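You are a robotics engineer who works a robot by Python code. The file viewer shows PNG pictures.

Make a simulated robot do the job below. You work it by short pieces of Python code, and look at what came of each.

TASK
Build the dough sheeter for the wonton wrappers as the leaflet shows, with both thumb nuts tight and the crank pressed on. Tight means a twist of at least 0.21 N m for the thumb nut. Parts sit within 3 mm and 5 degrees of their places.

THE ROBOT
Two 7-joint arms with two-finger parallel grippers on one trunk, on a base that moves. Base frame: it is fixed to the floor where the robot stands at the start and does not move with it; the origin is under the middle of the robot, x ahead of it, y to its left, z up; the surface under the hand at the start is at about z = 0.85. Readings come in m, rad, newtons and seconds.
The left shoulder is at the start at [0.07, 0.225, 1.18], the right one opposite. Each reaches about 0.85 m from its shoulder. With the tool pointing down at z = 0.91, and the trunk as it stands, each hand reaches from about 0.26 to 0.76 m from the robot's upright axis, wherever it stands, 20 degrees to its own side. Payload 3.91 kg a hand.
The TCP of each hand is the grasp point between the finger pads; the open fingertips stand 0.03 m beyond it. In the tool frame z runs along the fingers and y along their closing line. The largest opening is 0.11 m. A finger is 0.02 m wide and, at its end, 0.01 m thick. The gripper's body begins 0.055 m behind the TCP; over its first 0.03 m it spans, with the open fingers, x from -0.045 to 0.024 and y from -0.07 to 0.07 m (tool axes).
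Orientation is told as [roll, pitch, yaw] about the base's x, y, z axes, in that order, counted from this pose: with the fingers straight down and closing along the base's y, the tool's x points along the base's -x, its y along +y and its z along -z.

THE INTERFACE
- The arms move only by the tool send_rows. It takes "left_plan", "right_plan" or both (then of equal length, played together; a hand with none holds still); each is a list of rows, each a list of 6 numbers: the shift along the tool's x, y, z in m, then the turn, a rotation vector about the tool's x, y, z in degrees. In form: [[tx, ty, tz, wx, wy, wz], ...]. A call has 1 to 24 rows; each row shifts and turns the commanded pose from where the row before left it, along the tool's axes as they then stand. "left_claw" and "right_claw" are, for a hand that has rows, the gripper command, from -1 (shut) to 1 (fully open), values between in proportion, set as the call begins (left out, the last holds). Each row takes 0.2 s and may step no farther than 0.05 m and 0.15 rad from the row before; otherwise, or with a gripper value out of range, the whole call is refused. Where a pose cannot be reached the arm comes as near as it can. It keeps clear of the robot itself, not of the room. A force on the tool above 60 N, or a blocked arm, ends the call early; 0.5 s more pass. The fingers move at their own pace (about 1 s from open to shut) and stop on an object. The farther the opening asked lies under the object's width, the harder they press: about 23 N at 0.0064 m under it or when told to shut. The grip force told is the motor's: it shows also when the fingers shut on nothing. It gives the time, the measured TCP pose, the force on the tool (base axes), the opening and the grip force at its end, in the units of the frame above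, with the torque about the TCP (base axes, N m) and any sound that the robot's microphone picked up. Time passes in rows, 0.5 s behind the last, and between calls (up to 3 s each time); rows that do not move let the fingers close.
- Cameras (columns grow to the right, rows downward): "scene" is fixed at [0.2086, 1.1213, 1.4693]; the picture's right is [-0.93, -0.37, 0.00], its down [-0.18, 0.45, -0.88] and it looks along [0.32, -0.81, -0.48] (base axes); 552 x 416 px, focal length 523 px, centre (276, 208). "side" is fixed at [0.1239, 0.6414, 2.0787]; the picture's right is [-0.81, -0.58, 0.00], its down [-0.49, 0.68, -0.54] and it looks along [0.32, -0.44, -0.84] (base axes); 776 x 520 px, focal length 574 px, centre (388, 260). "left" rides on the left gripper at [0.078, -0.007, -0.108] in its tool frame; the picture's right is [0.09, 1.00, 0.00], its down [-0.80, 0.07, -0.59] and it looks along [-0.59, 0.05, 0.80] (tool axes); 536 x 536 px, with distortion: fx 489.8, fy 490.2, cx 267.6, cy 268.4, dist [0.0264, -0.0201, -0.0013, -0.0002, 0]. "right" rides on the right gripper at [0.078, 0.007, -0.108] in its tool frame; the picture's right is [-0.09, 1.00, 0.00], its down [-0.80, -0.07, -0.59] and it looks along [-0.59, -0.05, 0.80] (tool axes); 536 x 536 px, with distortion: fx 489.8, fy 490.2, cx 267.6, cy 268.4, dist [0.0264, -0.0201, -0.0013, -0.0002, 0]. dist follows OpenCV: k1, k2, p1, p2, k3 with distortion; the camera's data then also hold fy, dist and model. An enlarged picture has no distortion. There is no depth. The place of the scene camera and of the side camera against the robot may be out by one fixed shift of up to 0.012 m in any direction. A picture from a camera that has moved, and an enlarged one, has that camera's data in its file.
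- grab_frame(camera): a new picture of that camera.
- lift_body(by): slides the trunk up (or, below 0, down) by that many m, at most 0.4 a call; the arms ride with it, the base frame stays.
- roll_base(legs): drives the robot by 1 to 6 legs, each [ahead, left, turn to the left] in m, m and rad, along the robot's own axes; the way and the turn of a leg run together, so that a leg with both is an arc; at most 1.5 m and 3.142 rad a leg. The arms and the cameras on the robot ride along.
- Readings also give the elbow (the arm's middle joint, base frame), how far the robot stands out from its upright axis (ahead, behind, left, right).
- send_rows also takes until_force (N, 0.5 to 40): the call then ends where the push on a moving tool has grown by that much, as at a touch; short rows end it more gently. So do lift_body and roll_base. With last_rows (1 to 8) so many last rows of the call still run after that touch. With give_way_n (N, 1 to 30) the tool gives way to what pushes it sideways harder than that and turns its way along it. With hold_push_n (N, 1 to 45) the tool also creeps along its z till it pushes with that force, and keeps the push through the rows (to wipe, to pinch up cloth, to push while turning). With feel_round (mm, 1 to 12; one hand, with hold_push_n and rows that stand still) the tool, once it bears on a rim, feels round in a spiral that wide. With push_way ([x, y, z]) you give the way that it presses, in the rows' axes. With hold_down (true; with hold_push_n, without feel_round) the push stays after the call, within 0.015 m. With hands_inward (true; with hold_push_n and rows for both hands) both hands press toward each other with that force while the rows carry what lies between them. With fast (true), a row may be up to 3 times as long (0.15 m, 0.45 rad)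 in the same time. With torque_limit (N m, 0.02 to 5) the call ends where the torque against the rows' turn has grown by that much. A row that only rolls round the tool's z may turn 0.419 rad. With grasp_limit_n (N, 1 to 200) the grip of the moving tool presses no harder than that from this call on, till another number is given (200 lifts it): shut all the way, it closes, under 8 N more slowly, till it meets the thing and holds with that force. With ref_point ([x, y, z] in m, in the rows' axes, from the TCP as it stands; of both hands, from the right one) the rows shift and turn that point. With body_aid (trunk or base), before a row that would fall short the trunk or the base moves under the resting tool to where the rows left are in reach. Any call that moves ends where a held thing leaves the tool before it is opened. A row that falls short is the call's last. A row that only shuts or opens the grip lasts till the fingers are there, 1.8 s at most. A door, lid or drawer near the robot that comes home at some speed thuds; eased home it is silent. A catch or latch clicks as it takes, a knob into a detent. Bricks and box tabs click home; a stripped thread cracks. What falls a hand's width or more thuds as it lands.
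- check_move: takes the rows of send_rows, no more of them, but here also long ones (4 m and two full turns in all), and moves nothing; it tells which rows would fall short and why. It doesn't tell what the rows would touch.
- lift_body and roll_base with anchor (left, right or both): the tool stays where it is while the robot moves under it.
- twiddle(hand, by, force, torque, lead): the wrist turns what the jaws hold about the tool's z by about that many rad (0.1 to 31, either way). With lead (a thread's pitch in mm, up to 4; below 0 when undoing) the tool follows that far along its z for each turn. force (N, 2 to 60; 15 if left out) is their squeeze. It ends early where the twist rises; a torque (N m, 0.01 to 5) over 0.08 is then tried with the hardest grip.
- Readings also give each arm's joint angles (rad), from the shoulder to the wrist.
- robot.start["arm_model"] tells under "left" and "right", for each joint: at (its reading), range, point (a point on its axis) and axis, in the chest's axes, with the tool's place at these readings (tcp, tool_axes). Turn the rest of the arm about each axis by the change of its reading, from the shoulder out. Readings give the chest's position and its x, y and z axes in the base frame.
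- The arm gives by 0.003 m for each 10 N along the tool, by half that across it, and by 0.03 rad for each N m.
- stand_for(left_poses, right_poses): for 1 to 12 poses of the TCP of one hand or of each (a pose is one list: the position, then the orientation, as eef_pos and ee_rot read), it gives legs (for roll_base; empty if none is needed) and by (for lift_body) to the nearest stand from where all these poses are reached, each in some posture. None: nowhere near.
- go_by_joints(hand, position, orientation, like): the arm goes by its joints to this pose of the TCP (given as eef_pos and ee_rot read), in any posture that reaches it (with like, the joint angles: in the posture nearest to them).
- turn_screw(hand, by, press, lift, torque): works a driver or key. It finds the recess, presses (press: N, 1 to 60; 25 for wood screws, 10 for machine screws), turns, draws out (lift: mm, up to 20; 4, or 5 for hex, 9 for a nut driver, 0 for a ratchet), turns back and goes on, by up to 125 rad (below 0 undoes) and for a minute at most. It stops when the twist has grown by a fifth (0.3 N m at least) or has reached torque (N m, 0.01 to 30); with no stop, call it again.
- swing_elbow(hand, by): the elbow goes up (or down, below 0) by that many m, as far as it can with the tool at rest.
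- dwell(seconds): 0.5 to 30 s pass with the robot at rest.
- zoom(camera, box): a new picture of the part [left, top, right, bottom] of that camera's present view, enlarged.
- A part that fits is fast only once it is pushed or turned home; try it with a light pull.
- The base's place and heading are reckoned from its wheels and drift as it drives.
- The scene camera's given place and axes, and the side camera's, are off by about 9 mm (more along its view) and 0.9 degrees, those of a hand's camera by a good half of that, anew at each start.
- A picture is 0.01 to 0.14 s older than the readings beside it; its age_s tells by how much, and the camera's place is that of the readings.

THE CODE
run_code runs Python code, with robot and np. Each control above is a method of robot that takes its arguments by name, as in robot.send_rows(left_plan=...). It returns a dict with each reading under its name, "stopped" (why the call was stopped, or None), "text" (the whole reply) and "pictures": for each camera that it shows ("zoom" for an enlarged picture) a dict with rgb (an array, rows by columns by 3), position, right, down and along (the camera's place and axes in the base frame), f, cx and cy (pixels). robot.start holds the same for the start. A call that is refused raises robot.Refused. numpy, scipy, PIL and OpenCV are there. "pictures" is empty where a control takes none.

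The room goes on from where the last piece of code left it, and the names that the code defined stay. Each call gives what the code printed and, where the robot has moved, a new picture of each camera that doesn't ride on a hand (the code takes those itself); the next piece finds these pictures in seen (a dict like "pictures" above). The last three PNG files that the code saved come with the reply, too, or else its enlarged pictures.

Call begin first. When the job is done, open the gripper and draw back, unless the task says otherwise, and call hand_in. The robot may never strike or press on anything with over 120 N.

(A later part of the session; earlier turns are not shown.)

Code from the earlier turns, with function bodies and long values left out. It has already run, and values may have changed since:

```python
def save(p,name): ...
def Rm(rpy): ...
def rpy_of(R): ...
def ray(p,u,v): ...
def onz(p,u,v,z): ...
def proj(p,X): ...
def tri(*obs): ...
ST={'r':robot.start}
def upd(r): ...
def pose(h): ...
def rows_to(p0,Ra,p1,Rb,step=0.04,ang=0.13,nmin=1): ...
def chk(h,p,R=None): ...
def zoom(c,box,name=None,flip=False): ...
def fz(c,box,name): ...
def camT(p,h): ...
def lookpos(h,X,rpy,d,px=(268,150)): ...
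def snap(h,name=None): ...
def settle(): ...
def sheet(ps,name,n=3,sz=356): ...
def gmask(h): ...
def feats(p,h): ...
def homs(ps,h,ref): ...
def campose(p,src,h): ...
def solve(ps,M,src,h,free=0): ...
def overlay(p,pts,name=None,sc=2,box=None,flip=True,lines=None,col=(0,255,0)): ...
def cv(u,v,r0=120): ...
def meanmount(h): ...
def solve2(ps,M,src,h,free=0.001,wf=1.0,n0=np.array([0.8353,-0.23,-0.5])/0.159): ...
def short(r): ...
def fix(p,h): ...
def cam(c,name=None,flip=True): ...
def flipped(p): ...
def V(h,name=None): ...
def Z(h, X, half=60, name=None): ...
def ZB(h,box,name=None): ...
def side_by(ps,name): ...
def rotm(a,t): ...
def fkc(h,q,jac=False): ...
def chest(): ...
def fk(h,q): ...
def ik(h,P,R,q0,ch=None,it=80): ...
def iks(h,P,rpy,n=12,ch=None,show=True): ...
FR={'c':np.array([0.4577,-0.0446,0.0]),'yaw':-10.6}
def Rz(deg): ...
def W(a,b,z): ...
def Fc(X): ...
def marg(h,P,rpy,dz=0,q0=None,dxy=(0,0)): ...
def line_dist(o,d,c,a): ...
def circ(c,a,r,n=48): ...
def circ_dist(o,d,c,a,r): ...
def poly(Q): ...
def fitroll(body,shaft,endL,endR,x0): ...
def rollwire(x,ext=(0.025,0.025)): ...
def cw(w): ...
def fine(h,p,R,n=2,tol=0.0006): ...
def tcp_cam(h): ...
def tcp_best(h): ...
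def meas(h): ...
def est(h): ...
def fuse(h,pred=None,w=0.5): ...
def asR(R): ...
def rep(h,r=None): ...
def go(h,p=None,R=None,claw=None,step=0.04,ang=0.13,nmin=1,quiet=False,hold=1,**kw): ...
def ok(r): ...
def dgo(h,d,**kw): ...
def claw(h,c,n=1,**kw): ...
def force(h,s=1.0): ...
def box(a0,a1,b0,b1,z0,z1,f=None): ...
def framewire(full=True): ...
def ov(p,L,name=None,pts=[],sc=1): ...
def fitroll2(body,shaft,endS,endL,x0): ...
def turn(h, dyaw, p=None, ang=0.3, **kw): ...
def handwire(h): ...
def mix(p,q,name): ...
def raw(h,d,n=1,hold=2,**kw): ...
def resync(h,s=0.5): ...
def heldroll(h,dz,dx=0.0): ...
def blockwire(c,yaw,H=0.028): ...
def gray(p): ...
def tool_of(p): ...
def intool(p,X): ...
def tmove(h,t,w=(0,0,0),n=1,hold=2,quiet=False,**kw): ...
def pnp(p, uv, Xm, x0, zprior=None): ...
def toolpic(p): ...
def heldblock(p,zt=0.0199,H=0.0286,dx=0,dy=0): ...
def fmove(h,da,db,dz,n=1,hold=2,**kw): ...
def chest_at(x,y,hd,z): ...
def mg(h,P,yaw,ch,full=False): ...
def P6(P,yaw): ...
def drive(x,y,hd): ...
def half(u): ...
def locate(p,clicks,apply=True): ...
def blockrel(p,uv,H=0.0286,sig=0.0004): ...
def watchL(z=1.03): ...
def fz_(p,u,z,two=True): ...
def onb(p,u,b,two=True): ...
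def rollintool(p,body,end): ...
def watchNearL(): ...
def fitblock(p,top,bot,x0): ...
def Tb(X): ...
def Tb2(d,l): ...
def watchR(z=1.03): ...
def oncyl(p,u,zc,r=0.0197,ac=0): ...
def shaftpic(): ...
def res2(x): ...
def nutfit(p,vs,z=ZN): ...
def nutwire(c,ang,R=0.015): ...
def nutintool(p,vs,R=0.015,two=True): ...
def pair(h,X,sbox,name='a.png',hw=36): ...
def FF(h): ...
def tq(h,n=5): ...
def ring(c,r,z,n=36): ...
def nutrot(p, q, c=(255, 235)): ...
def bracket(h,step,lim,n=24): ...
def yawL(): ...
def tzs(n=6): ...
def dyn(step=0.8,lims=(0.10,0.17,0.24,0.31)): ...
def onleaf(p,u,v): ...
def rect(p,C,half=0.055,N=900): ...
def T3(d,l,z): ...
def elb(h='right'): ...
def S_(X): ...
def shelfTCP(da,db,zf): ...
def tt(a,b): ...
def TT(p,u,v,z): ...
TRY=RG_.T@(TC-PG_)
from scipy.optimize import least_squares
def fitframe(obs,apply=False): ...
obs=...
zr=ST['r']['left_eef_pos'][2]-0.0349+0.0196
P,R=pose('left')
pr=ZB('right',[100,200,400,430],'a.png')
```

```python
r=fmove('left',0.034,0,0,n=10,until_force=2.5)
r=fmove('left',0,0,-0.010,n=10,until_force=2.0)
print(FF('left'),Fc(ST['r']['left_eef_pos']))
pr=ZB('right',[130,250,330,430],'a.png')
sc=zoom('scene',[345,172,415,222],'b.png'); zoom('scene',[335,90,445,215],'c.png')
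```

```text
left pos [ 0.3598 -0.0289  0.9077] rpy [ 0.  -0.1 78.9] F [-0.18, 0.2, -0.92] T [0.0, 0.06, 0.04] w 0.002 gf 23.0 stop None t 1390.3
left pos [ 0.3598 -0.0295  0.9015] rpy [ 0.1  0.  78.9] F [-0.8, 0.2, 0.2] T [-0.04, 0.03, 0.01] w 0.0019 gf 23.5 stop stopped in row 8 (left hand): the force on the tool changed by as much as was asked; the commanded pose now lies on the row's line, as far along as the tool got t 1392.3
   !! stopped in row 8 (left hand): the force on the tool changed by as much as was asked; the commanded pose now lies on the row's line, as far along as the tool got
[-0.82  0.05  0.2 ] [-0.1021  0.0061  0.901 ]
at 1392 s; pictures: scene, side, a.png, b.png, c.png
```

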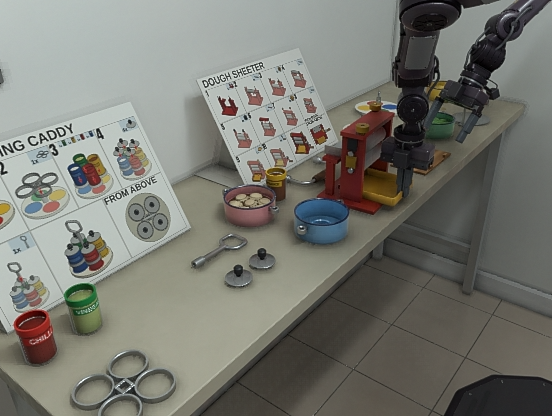

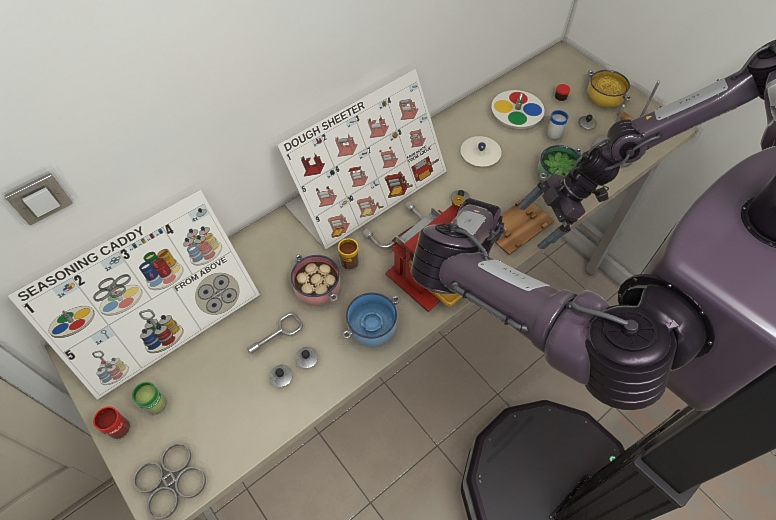

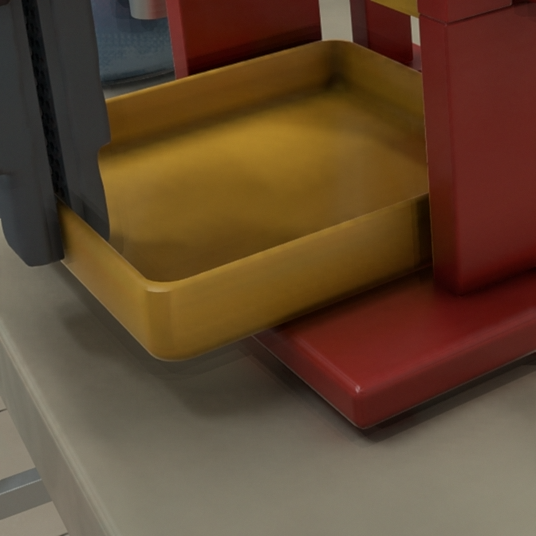

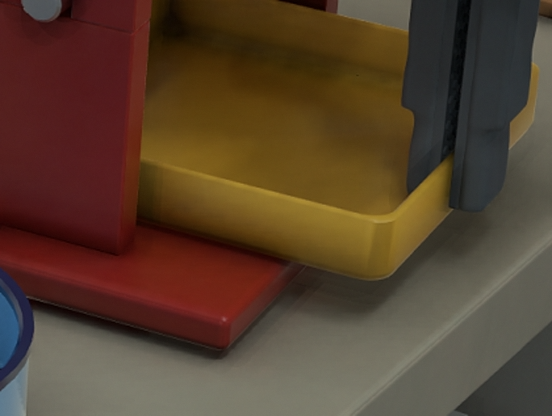

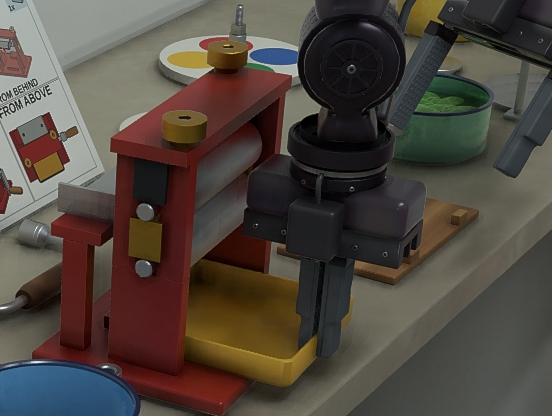

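```python
zb=0.866
def q(p,u,v,z=zb): return Fc(onz(p,u,v,z))[:2].round(4)
print('right: wall bottom',q(pr,175,361),q(pr,262,332),q(pr,428,268),'wall top',q(pr,172,289,zb+0.0196),q(pr,425,197,zb+0.0196),'upright inner',q(pr,434,283),'outer',q(pr,457,296),'base corner',q(pr,357,389))
print('left wall top (far, outer)',q(pr,110,99,zb+0.0196),q(pr,320,41,zb+0.0196))
print('scene: wall bottom',q(sc,140,221),q(sc,300,263),q(sc,365,279),'wall top',q(sc,142,162,zb+0.0196),q(sc,365,219,zb+0.0196),'upright outer',q(sc,118,256),'inner',q(sc,133,243),'base corner',q(sc,224,320))
```

```text
right: wall bottom [-0.0962 -0.06  ] [-0.0735 -0.062 ] [-0.0233 -0.0626] wall top [-0.0949 -0.0609] [-0.0215 -0.0606] upright inner [-0.0267 -0.0701] outer [-0.0261 -0.0792] base corner [-0.0685 -0.0976]
left wall top (far, outer) [-0.0566  0.0668] [0.0241 0.0671]
scene: wall bottom [-0.0318  0.0326] [-0.0846  0.0316] [-0.1053  0.0305] wall top [-0.0301  0.0311] [-0.1028  0.0297] upright outer [-0.0357  0.0575] inner [-0.036   0.0472] base corner [-0.0793  0.0774]
at 1392 s; pictures: none, as the robot has not moved
```

```python
fmove('left',0,0,0.0015)
b0=Fc(pose('left')[0])[1]
r=fmove('left',0,0.014,0,n=20,until_force=1.8); bl=Fc(pose('left')[0])[1]; print('left touch',bl,Fc(ST['r']['left_eef_pos']),FF('left'))
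pa=ZB('right',[130,250,330,430],'a.png')
r=fmove('left',0,-0.005,0,n=3)
r=fmove('left',0,-0.014,0,n=20,until_force=1.8); br=Fc(pose('left')[0])[1]; print('right touch',br,Fc(ST['r']['left_eef_pos']),FF('left'))
pb=ZB('right',[130,250,330,430],'b.png'); print(b0,(bl+br)/2)
```

```text
left pos [ 0.359  -0.0293  0.9031] rpy [ 0.1 -0.  78.9] F [0.84, -0.27, -0.65] T [0.0, 0.08, -0.02] w 0.0019 gf 23.5 stop None t 1393.0
left pos [ 0.3617 -0.0207  0.9033] rpy [ 0.1 -0.  78.8] F [-0.8, -1.2, -0.4] T [-0.04, 0.08, -0.09] w 0.002 gf 22.8 stop stopped in row 18 (left hand): the force on the tool changed by as much as was asked; the commanded pose now lies on the row's line, as far along as the tool got t 1397.0
   !! stopped in row 18 (left hand): the force on the tool changed by as much as was asked; the commanded pose now lies on the row's line, as far along as the tool got
left touch 0.015844451709637775 [-0.101   0.0158  0.9037] [-0.56 -1.33 -0.4 ]
left pos [ 0.3609 -0.0257  0.9035] rpy [ 0.2 -0.  79. ] F [0.04, -0.24, -1.38] T [0.01, 0.02, 0.03] w 0.002 gf 23.0 stop None t 1398.1
left pos [ 0.3586 -0.0344  0.9016] rpy [ 0.1 -0.1 79.1] F [0.9, 1.7, -2.6] T [0.05, 0.06, 0.09] w 0.002 gf 23.0 stop stopped in row 16 (left hand): the force on the tool changed by as much as was asked; the commanded pose now lies on the row's line, as far along as the tool got t 1401.8
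   !! stopped in row 16 (left hand): the force on the tool changed by as much as was asked; the commanded pose now lies on the row's line, as far along as the tool got
right touch 0.0010391883695095921 [-0.1013  0.001   0.9026] [ 0.57  1.84 -2.6 ]
0.006011604817770229 0.008441820039573684
at 1402 s; pictures: scene, side, a.png, b.png
```

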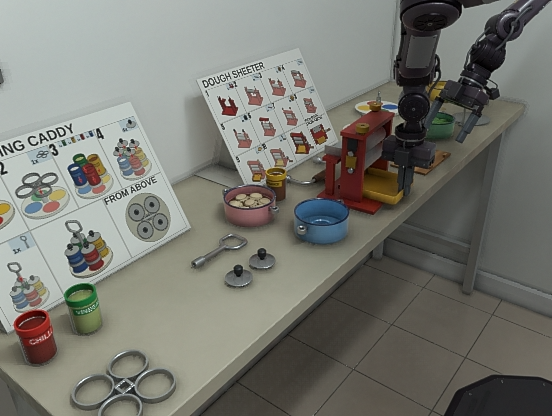

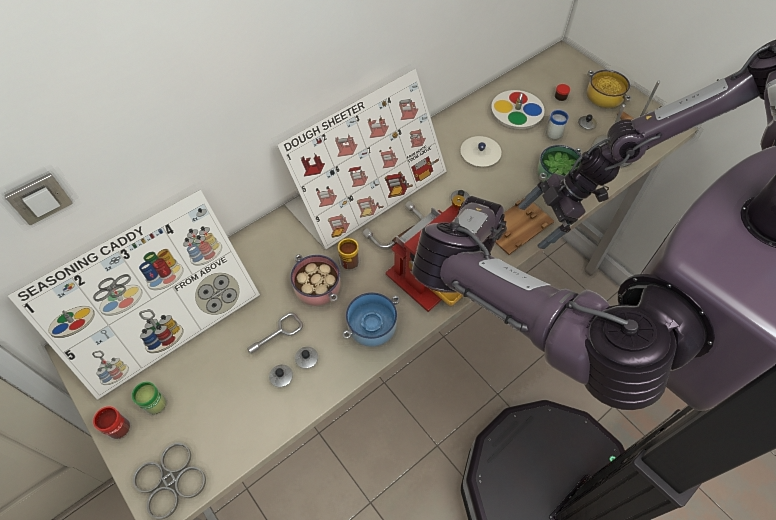

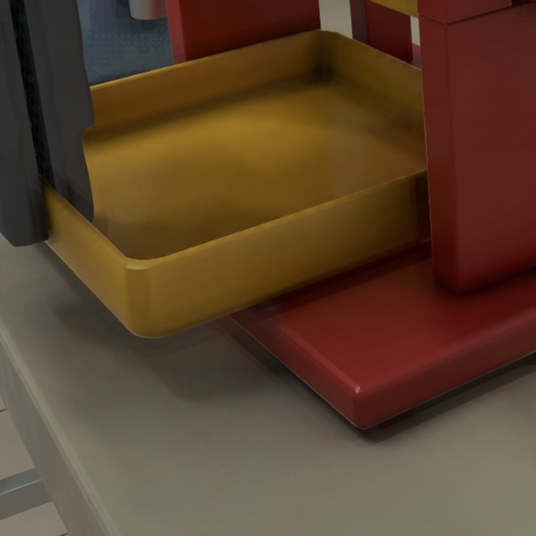

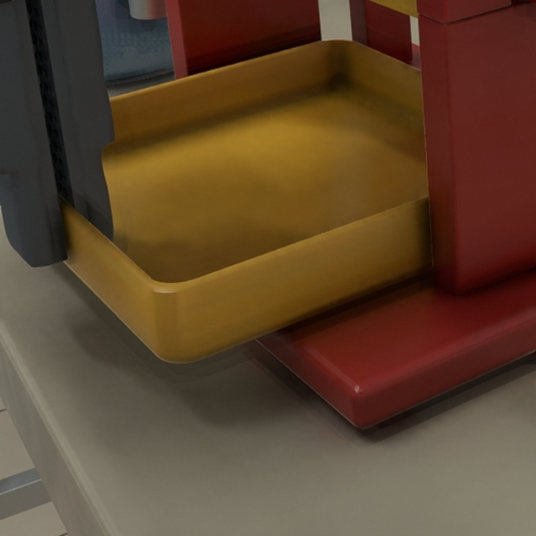

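```python
fmove('left',0,0.0074,0,n=4)
print(Fc(pose('left')[0]))
r=fmove('left',0,0,-0.006,n=8,until_force=2.0)
r=fmove('left',0,0,-0.0008)
print(FF('left'))
pa=ZB('right',[130,250,330,430],'a.png')
claw('left',cw(0.012),4)
pb=ZB('right',[130,250,330,430],'b.png')
fmove('left',0,0,0.028,n=6,until_force=2.5)
fmove('left',-0.05,0,0.02,n=5)
pc=ZB('right',[130,250,330,430],'c.png')
```

```text
left pos [ 0.3595 -0.027   0.9022] rpy [ 0.1 -0.1 79. ] F [-0.07, -0.14, -0.5] T [0.02, 0.03, 0.0] w 0.002 gf 22.6 stop None t 1403.0
[-0.1017  0.0074  0.9027]
left pos [ 0.3601 -0.0272  0.9014] rpy [ 0.  -0.  78.9] F [-0.4, 0.1, -0.1] T [-0.05, 0.0, -0.01] w 0.0019 gf 23.2 stop stopped in row 5 (left hand): the force on the tool changed by as much as was asked; the commanded pose now lies on the row's line, as far along as the tool got t 1404.6
   !! stopped in row 5 (left hand): the force on the tool changed by as much as was asked; the commanded pose now lies on the row's line, as far along as the tool got
left pos [ 0.3601 -0.0269  0.9011] rpy [ 0.  -0.1 78.9] F [-0.14, 0.05, -0.11] T [-0.04, 0.01, -0.05] w 0.0019 gf 22.6 stop None t 1405.3
[-0.15  0.02 -0.11]
left pos [ 0.3605 -0.0265  0.9005] rpy [ 0.1 -0.1 78.9] F [0.03, 0.1, 0.18] T [-0.01, 0.0, -0.01] w 0.0122 gf 0.1 stop None t 1407.1
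left pos [ 0.3606 -0.0263  0.9281] rpy [ 0.1 -0.2 78.9] F [0.19, 0.19, 0.2] T [0.01, 0.0, 0.0] w 0.0122 gf 0.1 stop None t 1408.9
left pos [ 0.3115 -0.017   0.9485] rpy [ 0.2 -0.2 78.9] F [-0.37, -0.42, 0.45] T [0.01, 0.0, 0.0] w 0.0122 gf 0.0 stop None t 1410.4
at 1410 s; pictures: scene, side, a.png, b.png, c.png
```

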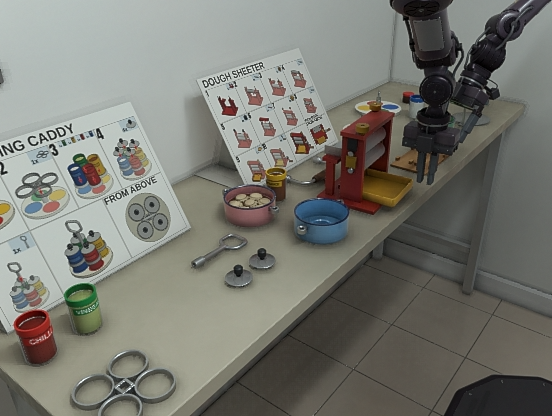

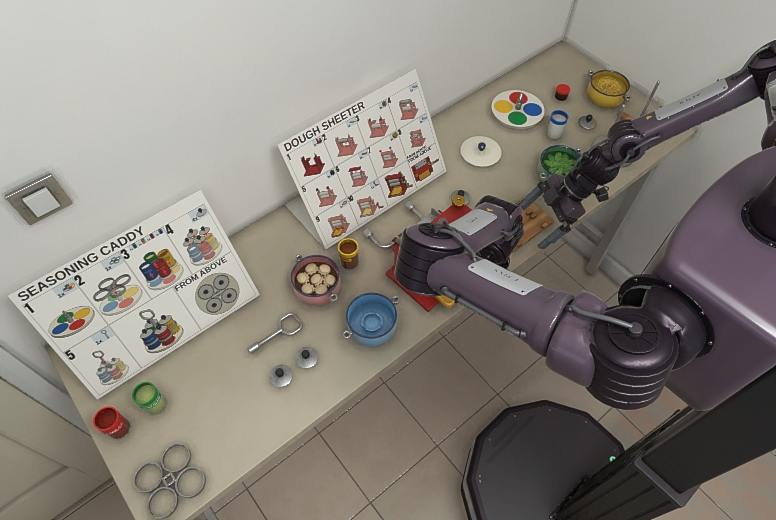

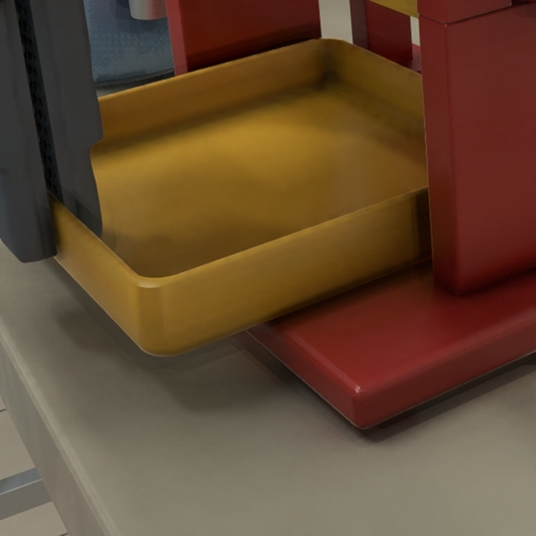

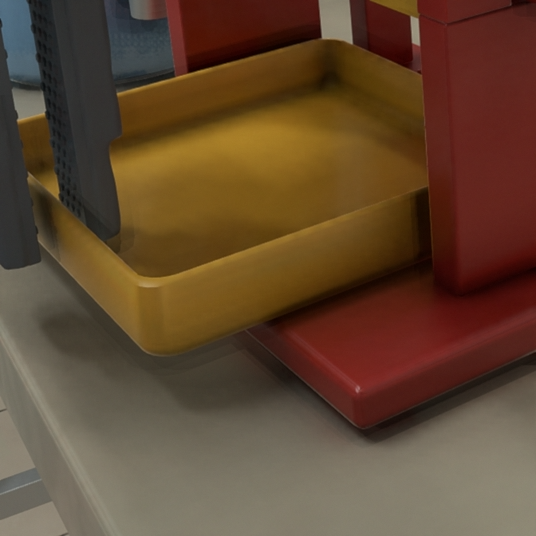

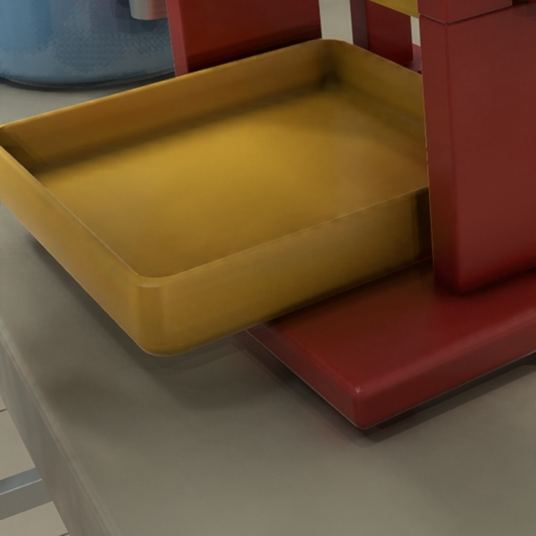

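```python
go('left',W(-0.17,0.10,1.02),(0,0,79),step=0.025)
go('left',W(-0.15,0.22,1.05),(0,0,79),claw=1,step=0.025)
tp=W(-0.16,-0.015,0.965)
print(chk('right',tp,(0,-22,-3))['text'])
go('right',W(-0.18,-0.12,1.0),(0,-25,20),step=0.02)
go('right',tp,(0,-22,-3),step=0.02); elb()
pr=V('right'); ov(pr,framewire(True),'a.png',sc=2)
```

```text
left pos [0.3084 0.0786 1.021 ] rpy [-0.3  0.3 78.9] F [0.0, 1.1, 1.1] T [0.05, 0.02, -0.01] w 0.0122 gf 0.1 stop None t 1412.0
left pos [0.3512 0.1883 1.048 ] rpy [ 0.2  0.  79.4] F [0.0, -0.2, -0.1] T [0.03, -0.05, -0.02] w 0.1099 gf 0.2 stop None t 1413.6
every row is in reach
every row is in reach
right pos [ 0.2579 -0.1382  0.9989] rpy [  0.1 -24.9  20. ] F [0.2, 0.4, 0.7] T [0.0, 0.01, 0.01] w 0.11 gf 0.0 stop None t 1416.1
right pos [ 0.2978 -0.038   0.9652] rpy [ -0.1 -22.1  -3.1] F [-0.6, -0.4, -0.3] T [0.04, -0.01, 0.05] w 0.11 gf 0.0 stop None t 1417.9
   elbow [ 0.235 -0.274  1.28 ] q [1.004, 0.34, -1.735, 1.728, -1.049, -0.932, 2.58]
at 1418 s; pictures: scene, side, a.png
```

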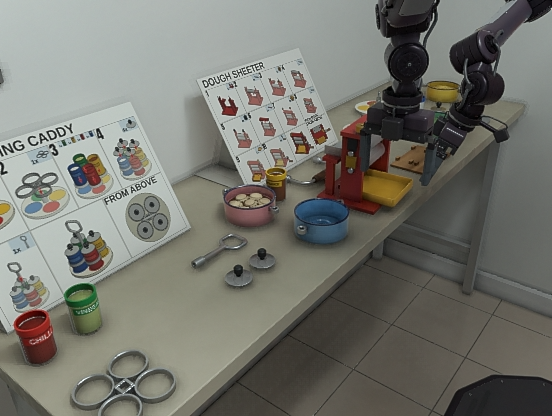

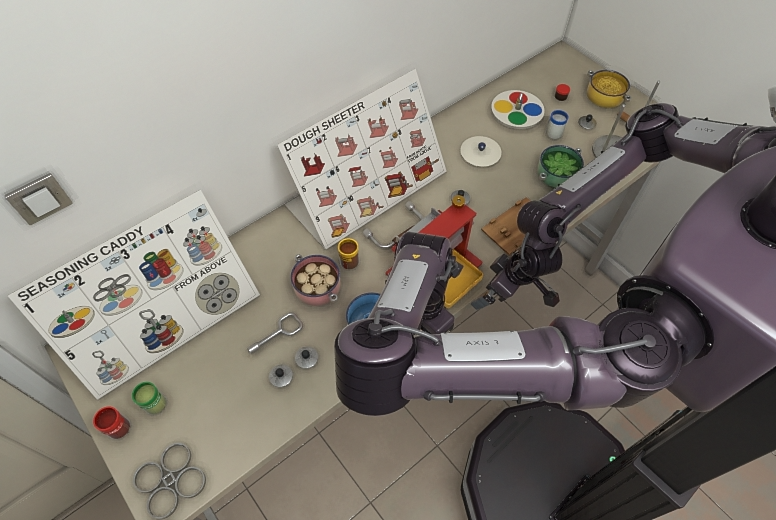

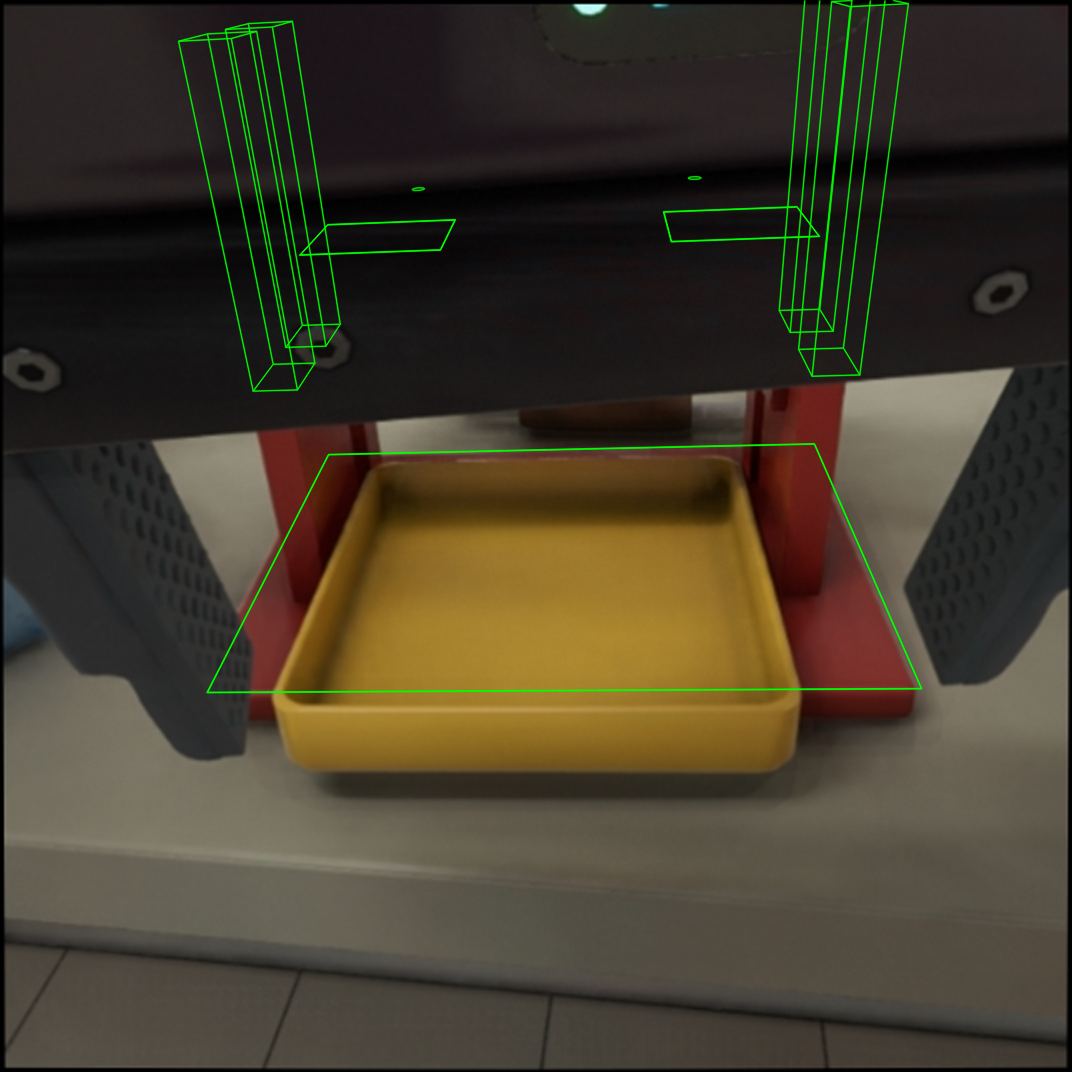

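```python
pL_=ZB('right',[110,205,250,345],'a.png'); pR_=ZB('right',[330,195,480,345],'b.png')
```

```text
at 1418 s; pictures: a.png, b.png
```

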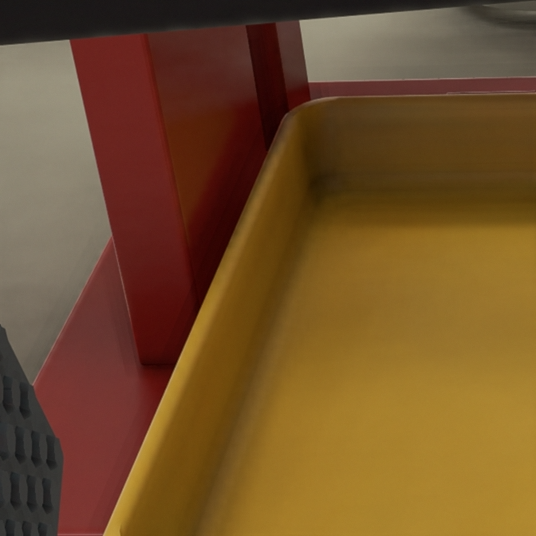

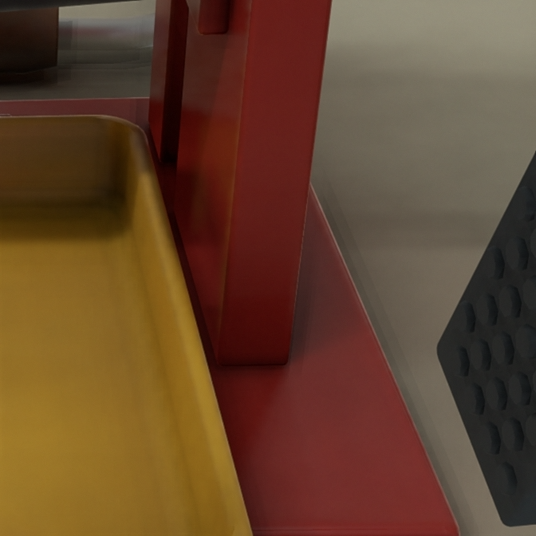

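```python
def ona(p,u,v,a):
    o,d=ray(p,u,v); o=Fc(o); d=Rz(FR['yaw']).T@d; return (o+d*(a-o[0])/d[0]).round(4)
print('L upright outer',ona(pL_,71,42,-0.027),ona(pL_,139,360,-0.027),'inner',ona(pL_,147,36,-0.027),ona(pL_,197,305,-0.027))
print('R upright outer',ona(pR_,331,5,-0.027),ona(pR_,289,360,-0.027),'inner',ona(pR_,250,5,-0.027),ona(pR_,219,360,-0.027))
for zr in (0.8845,0.8856,0.887):
    print(zr,'tray L',q(pL_,281,122,zr),q(pL_,104,534,zr),'R',q(pR_,148,138,zr),q(pR_,252,534,zr),'back',q(pL_,530,94,zr),q(pR_,5,117,zr),'front',q(pr,*half((320,707)),zr),q(pr,*half((760,706)),zr))
print('base L',q(pL_,36,382),q(pL_,111,238),'R',q(pR_,458,530),q(pR_,312,184),'front',q(pR_,260,535),q(pR_,450,535),'upright foot',q(pL_,140,364),q(pR_,288,364))
```

```text
L upright outer [-0.027   0.0839  0.9251] [-0.027   0.0841  0.8676] inner [-0.027   0.0723  0.9258] [-0.027   0.0726  0.8782]
R upright outer [-0.027  -0.079   0.9326] [-0.027  -0.0793  0.8677] inner [-0.027  -0.067   0.9329] [-0.027  -0.0676  0.8679]
0.8845 tray L [0.0239 0.0682] [-0.0907  0.0687] R [ 0.023  -0.0611] [-0.0917 -0.0601] back [0.033  0.0234] [ 0.0331 -0.0347] front [-0.0973  0.0554] [-0.0976 -0.0499]
0.8856 tray L [0.0218 0.0676] [-0.092   0.0681] R [ 0.0209 -0.0607] [-0.093  -0.0598] back [0.0308 0.0231] [ 0.0309 -0.0346] front [-0.0986  0.055 ] [-0.0989 -0.0497]
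0.887 tray L [0.0191 0.0669] [-0.0937  0.0674] R [ 0.0182 -0.0603] [-0.0946 -0.0594] back [0.0281 0.0228] [ 0.0281 -0.0344] front [-0.1002  0.0543] [-0.1005 -0.0494]
base L [-0.0307  0.1006] [0.0146 0.1007] R [-0.0693 -0.0959] [ 0.037  -0.0965] front [-0.0702 -0.0668] [-0.0704 -0.0945] upright foot [-0.0259  0.0845] [-0.0257 -0.0795]
at 1418 s; pictures: none, as the robot has not moved
```

```python
claw('right',-1,4)
yP=FR['yaw']
go('right',W(-0.135,0.0035,0.93),(0,-22,yP),step=0.01)
go('right',W(-0.128,0.0035,0.900),(0,-22,yP),step=0.006,until_force=3); elb()
p0=ZB('right',[60,190,476,440],'a.png')
r=fmove('right',0.016,-0.0005,0,n=12,until_force=3)
p1=ZB('right',[60,190,476,440],'b.png'); sc=zoom('scene',[335,165,425,225],'c.png')
```

```text
right pos [ 0.298  -0.0377  0.9654] rpy [ -0.2 -22.2  -3.1] F [-0.02, 0.2, -0.18] T [0.01, 0.02, -0.02] w 0.0 gf 15.3 stop None t 1420.6
right pos [ 0.3261 -0.0259  0.9306] rpy [ -0.  -21.8 -10.6] F [1.1, 0.1, 0.1] T [0.0, 0.02, 0.02] w 0.0 gf 16.2 stop None t 1421.9
right pos [ 0.3332 -0.0277  0.8999] rpy [ -0.  -22.1 -10.7] F [0.4, -0.3, 0.4] T [-0.01, 0.01, -0.03] w 0.0 gf 16.7 stop None t 1423.5
   elbow [ 0.226 -0.239  1.257] q [0.948, 0.218, -1.78, 1.428, -0.85, -0.883, 2.499]
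right pos [ 0.349  -0.0311  0.9004] rpy [  0.  -22.1 -10.7] F [-0.01, -0.17, -0.13] T [-0.01, 0.03, 0.0] w 0.0 gf 15.9 stop None t 1426.5
at 1427 s; pictures: scene, side, a.png, b.png, c.png
```

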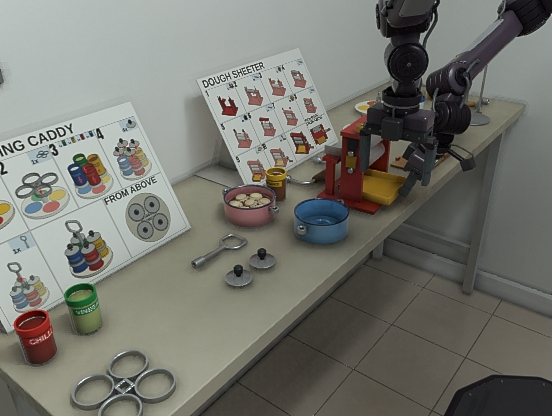

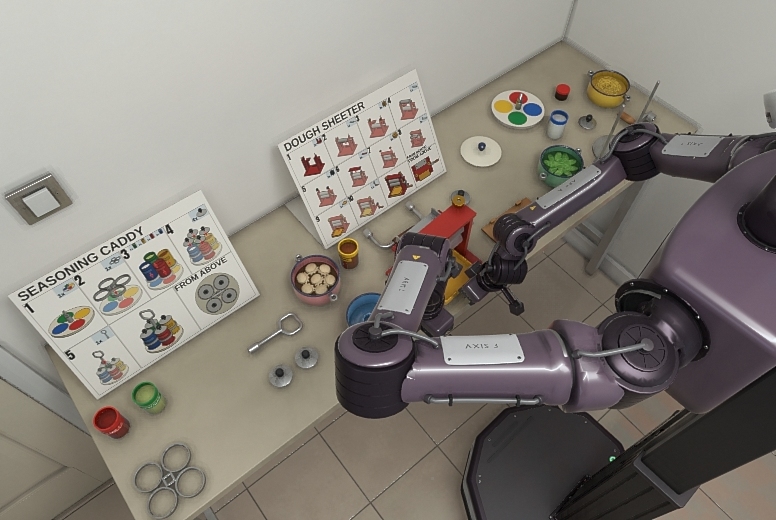

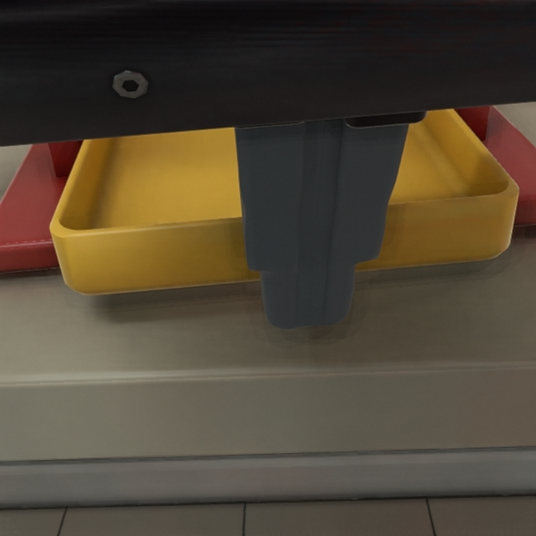

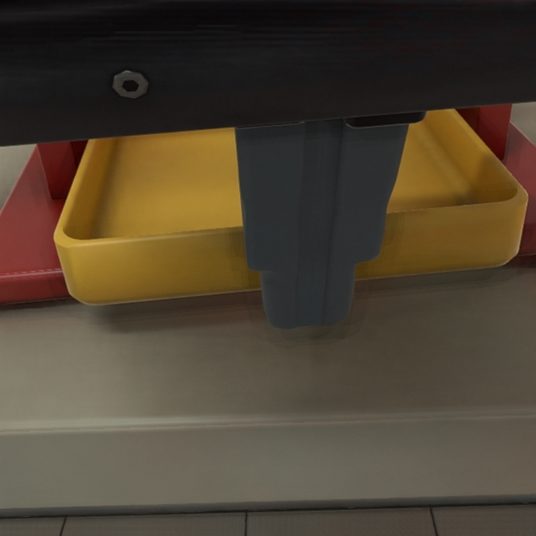

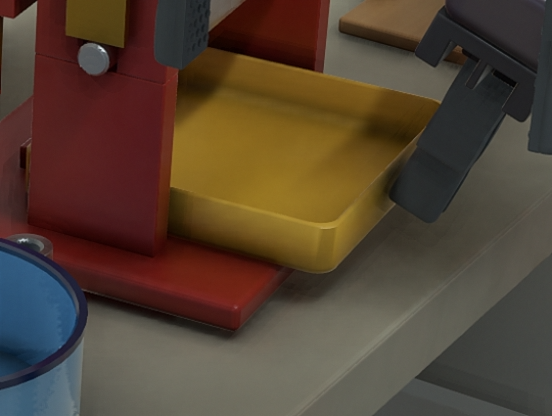

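```python
turn('left',90,p=W(-0.10,0.22,1.06)); turn('left',90,p=W(-0.07,0.19,1.04))
go('left',W(-0.085,0.185,1.0),(0,-18,-101),step=0.015)
pl=V('left','a.png'); pz=Z('left',W(-0.08,0.07,0.87),60,'b.png')
```

```text
left pos [0.4006 0.1798 1.0601] rpy [  0.2   0.1 169.1] F [-0.3, -0.2, 0.7] T [-0.02, 0.0, 0.0] w 0.1099 gf 0.1 stop None t 1430.1
left pos [0.4242 0.1446 1.0406] rpy [   0.2    0.3 -100.5] F [0.7, 0.1, 0.1] T [0.0, -0.02, 0.01] w 0.1099 gf 0.2 stop None t 1433.0
left pos [0.4087 0.143  1.0001] rpy [  -0.   -18.1 -101.1] F [0.7, 0.0, 0.1] T [0.01, -0.01, -0.02] w 0.1099 gf 0.1 stop None t 1434.1
at 1434 s; pictures: scene, side, a.png, b.png
```

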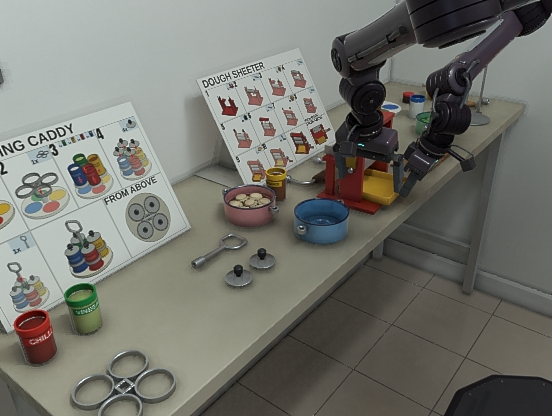

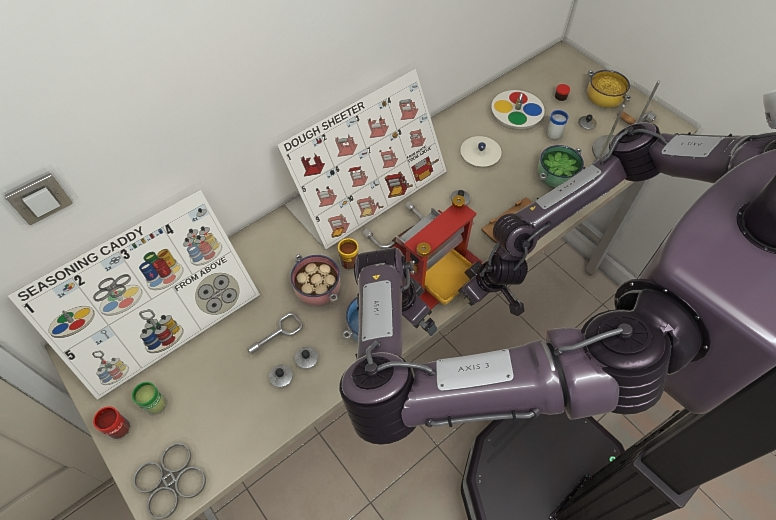

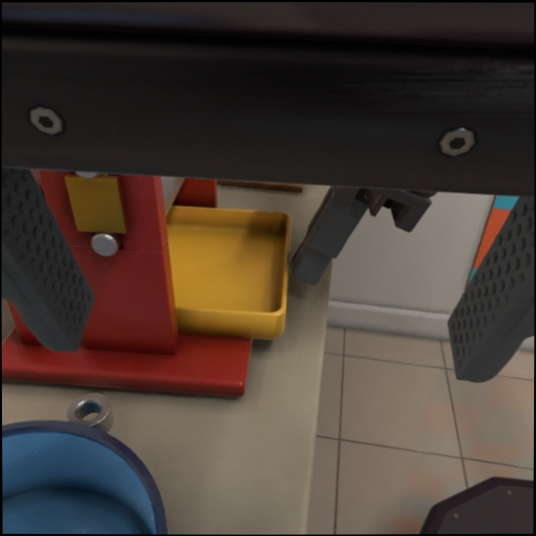

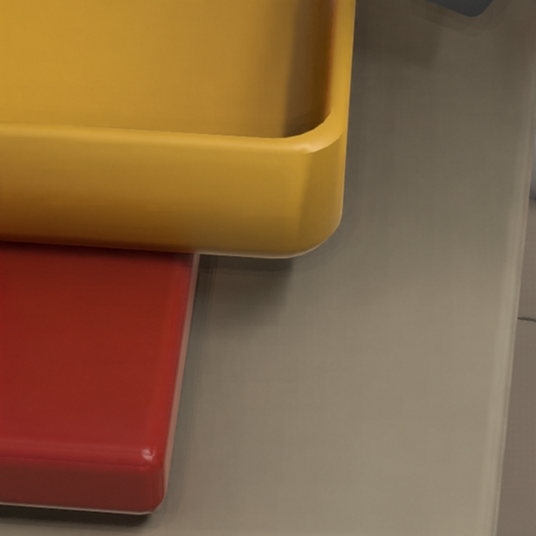

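```python
print('cam',Fc(pz['position']))
bf=[q(pz,199,257,0.858),q(pz,166,490,0.858)]; tf=[q(pz,355,5,0.885),q(pz,349,110,0.885),q(pz,342,212,0.869)]; print(bf,tf)
over=np.mean([b[0] for b in bf])-np.mean([t[0] for t in tf]); print('overhang',over)
```

```text
cam [-0.0902  0.2851  1.0763]
[array([-0.0696,  0.0563]), array([-0.0696,  0.0992])] [array([-0.0896,  0.0299]), array([-0.0898,  0.0538]), array([-0.0897,  0.0569])]
overhang 0.020100000000000007
at 1434 s; pictures: none, as the robot has not moved
```

```python
r=fmove('right',0.0053,-0.0003,0,n=8,until_force=3); print(FF('right'))
pz=Z('left',W(-0.08,0.07,0.87),60,'b.png')
```

```text
right pos [ 0.3535 -0.0319  0.9   ] rpy [  0.1 -22.1 -10.7] F [-0.38, 0.41, 0.41] T [0.0, 0.0, 0.04] w 0.0 gf 16.1 stop None t 1436.3
[-0.45  0.33  0.41]
at 1436 s; pictures: scene, side, b.png
```

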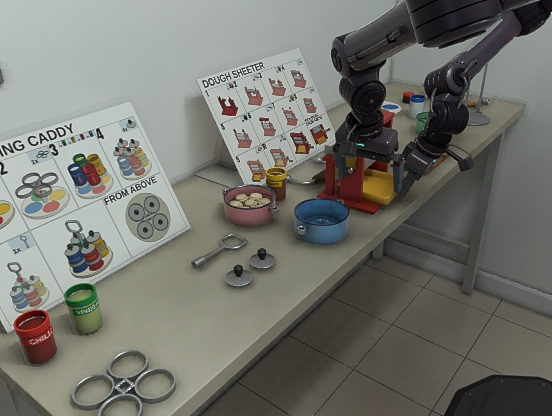

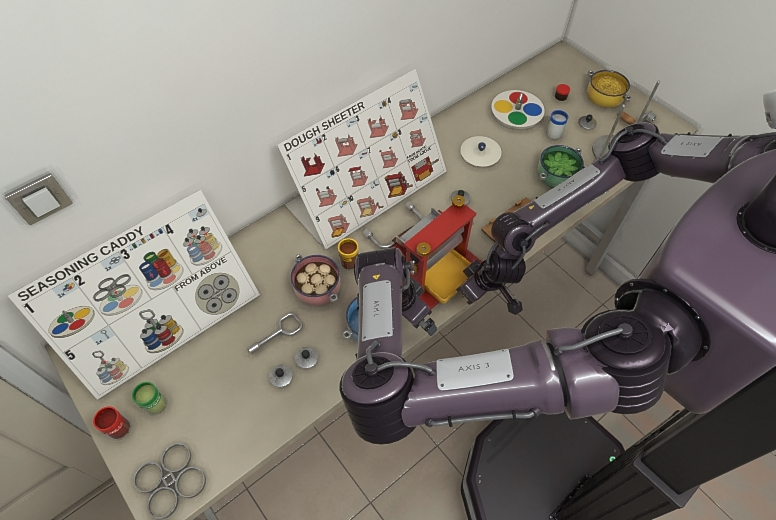

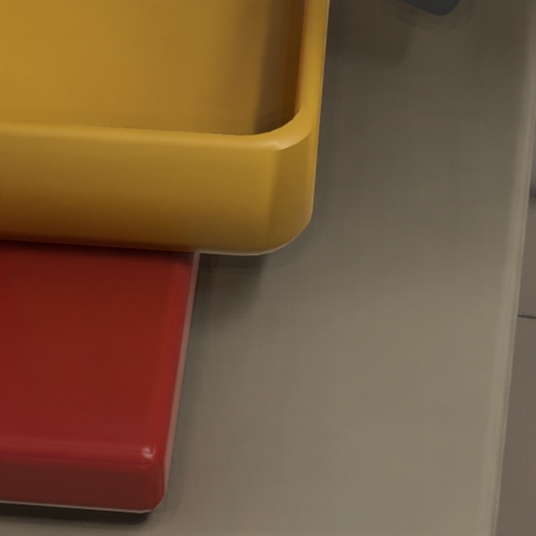

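```python
tf=[q(pz,329,5,0.885),q(pz,321,108,0.885),q(pz,312,210,0.869)]; print(tf,'overhang',-0.0696-np.mean([t[0] for t in tf]))
go('left',W(0.04,0.20,1.0),(0,-18,-101),step=0.015)
pl=V('left','a.png'); pz=Z('left',W(0.046,0.04,0.87),45,'b.png'); print(Fc(pz['position']))
```

```text
[array([-0.0859,  0.0307]), array([-0.0859,  0.0542]), array([-0.0855,  0.0572])] overhang 0.016166666666666676
left pos [0.5339 0.135  1.0002] rpy [   0.  -18. -101.] F [1.5, -0.5, -0.6] T [0.01, -0.01, 0.01] w 0.1099 gf 0.1 stop None t 1438.6
[0.0339 0.3013 1.0759]
at 1439 s; pictures: scene, side, a.png, b.png
```

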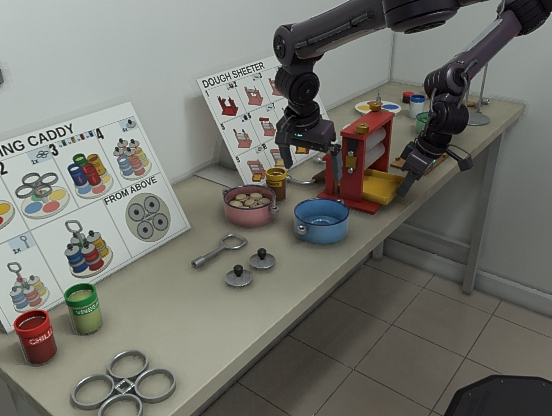

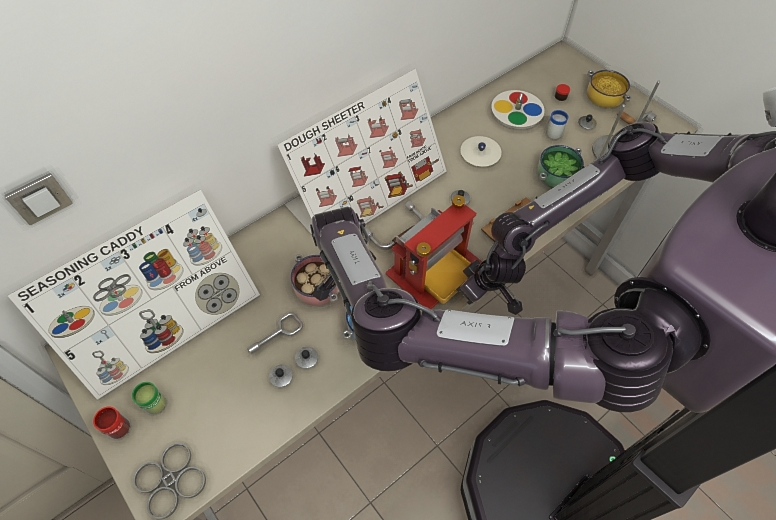

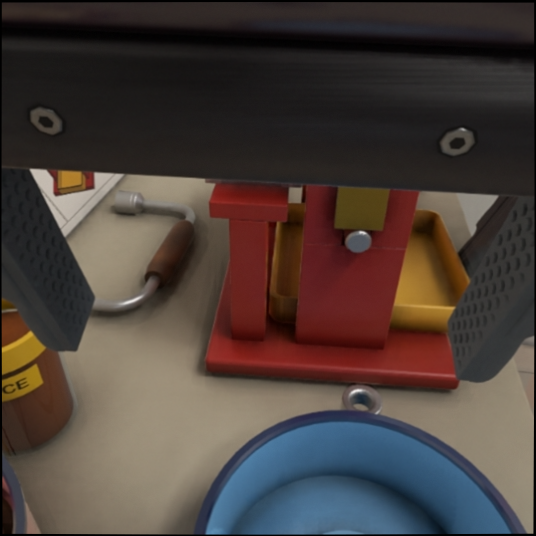

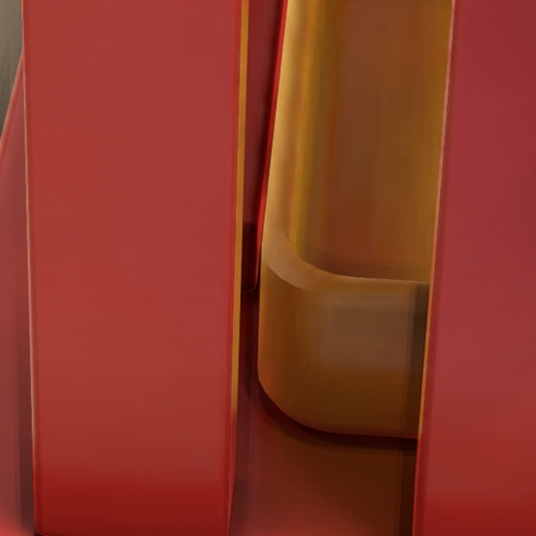

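```python
print('rib foot',q(pz,255,291),'rib top edge',q(pz,257,222,0.874),q(pz,281,5,0.874),'tray back',q(pz,287,5,0.8856),q(pz,264,238,0.8856),q(pz,259,372,0.869))
r=fmove('right',0.0018,0,0,n=6,until_force=2.5); print(FF('right'))
pz=Z('left',W(0.046,0.04,0.87),45,'b.png')
```

```text
rib foot [0.0471 0.0404] rib top edge [0.0473 0.0379] [ 0.0474 -0.0074] tray back [0.046  0.0102] [0.0455 0.0557] [0.0455 0.0582]
right pos [ 0.3548 -0.0323  0.9003] rpy [  0.1 -22.1 -10.7] F [0.22, 0.04, -0.34] T [0.01, 0.0, -0.04] w 0.0 gf 15.9 stop None t 1440.4
[ 0.21  0.08 -0.34]
at 1440 s; pictures: scene, side, b.png
```

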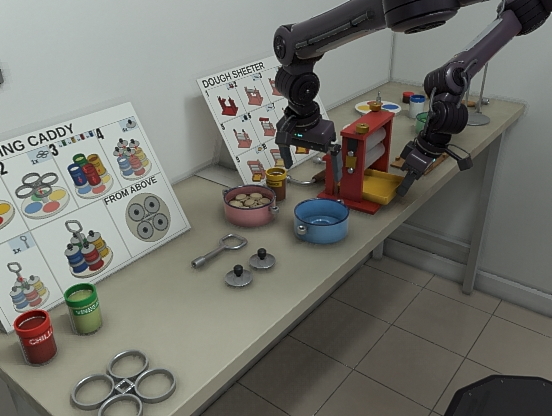

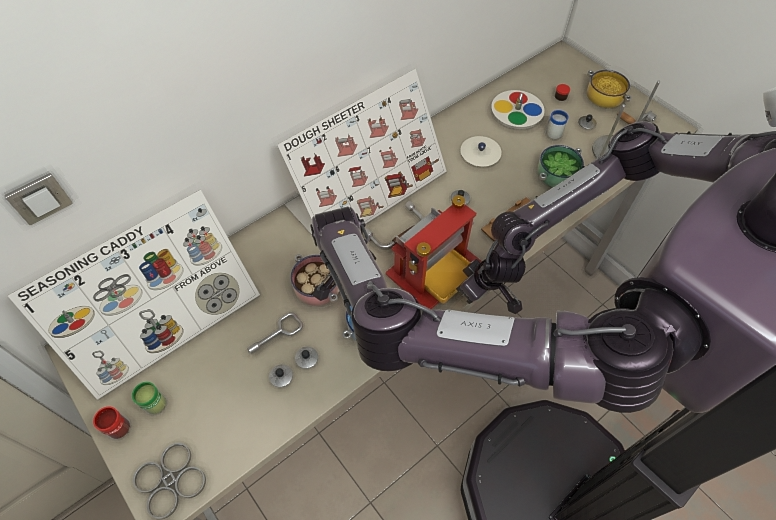

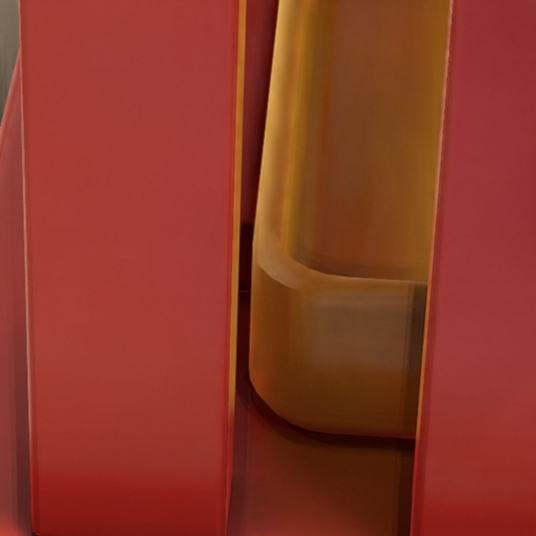

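```python
r=fmove('right',0.0016,0,0,n=6,until_force=2.0); print(FF('right'))
fmove('right',-0.025,0,0.0,n=4)
pz=Z('left',W(0.046,0.04,0.87),45,'c.png')
go('right',W(-0.16,-0.005,0.965),(0,-22,-8),claw=1,step=0.015)
claw('right',1,3)
pL_=ZB('right',[120,205,270,355],'a.png'); pR_=ZB('right',[330,195,490,355],'b.png')
```

```text
right pos [ 0.3545 -0.0318  0.9008] rpy [  0.  -22.  -10.6] F [-1.3, 0.1, 1.0] T [0.0, 0.05, 0.01] w 0.0 gf 16.2 stop stopped in row 4 (right hand): the force on the tool changed by as much as was asked; the commanded pose now lies on the row's line, as far along as the tool got t 1441.8
   !! stopped in row 4 (right hand): the force on the tool changed by as much as was asked; the commanded pose now lies on the row's line, as far along as the tool got
[-1.3  -0.15  1.  ]
right pos [ 0.3298 -0.0269  0.9007] rpy [  0.1 -22.1 -10.7] F [-0.02, -0.03, -0.09] T [0.0, 0.0, 0.01] w 0.0 gf 15.8 stop None t 1443.0
right pos [ 0.2999 -0.0302  0.9644] rpy [  0.2 -22.   -8.3] F [-0.4, -1.0, -0.7] T [-0.01, -0.01, -0.03] w 0.1101 gf 0.1 stop None t 1444.4
right pos [ 0.3002 -0.0305  0.964 ] rpy [  0.2 -22.   -8.3] F [0.35, 0.0, -0.1] T [-0.01, -0.02, 0.0] w 0.1101 gf 0.1 stop None t 1445.1
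at 1445 s; pictures: scene, side, c.png, a.png, b.png
```

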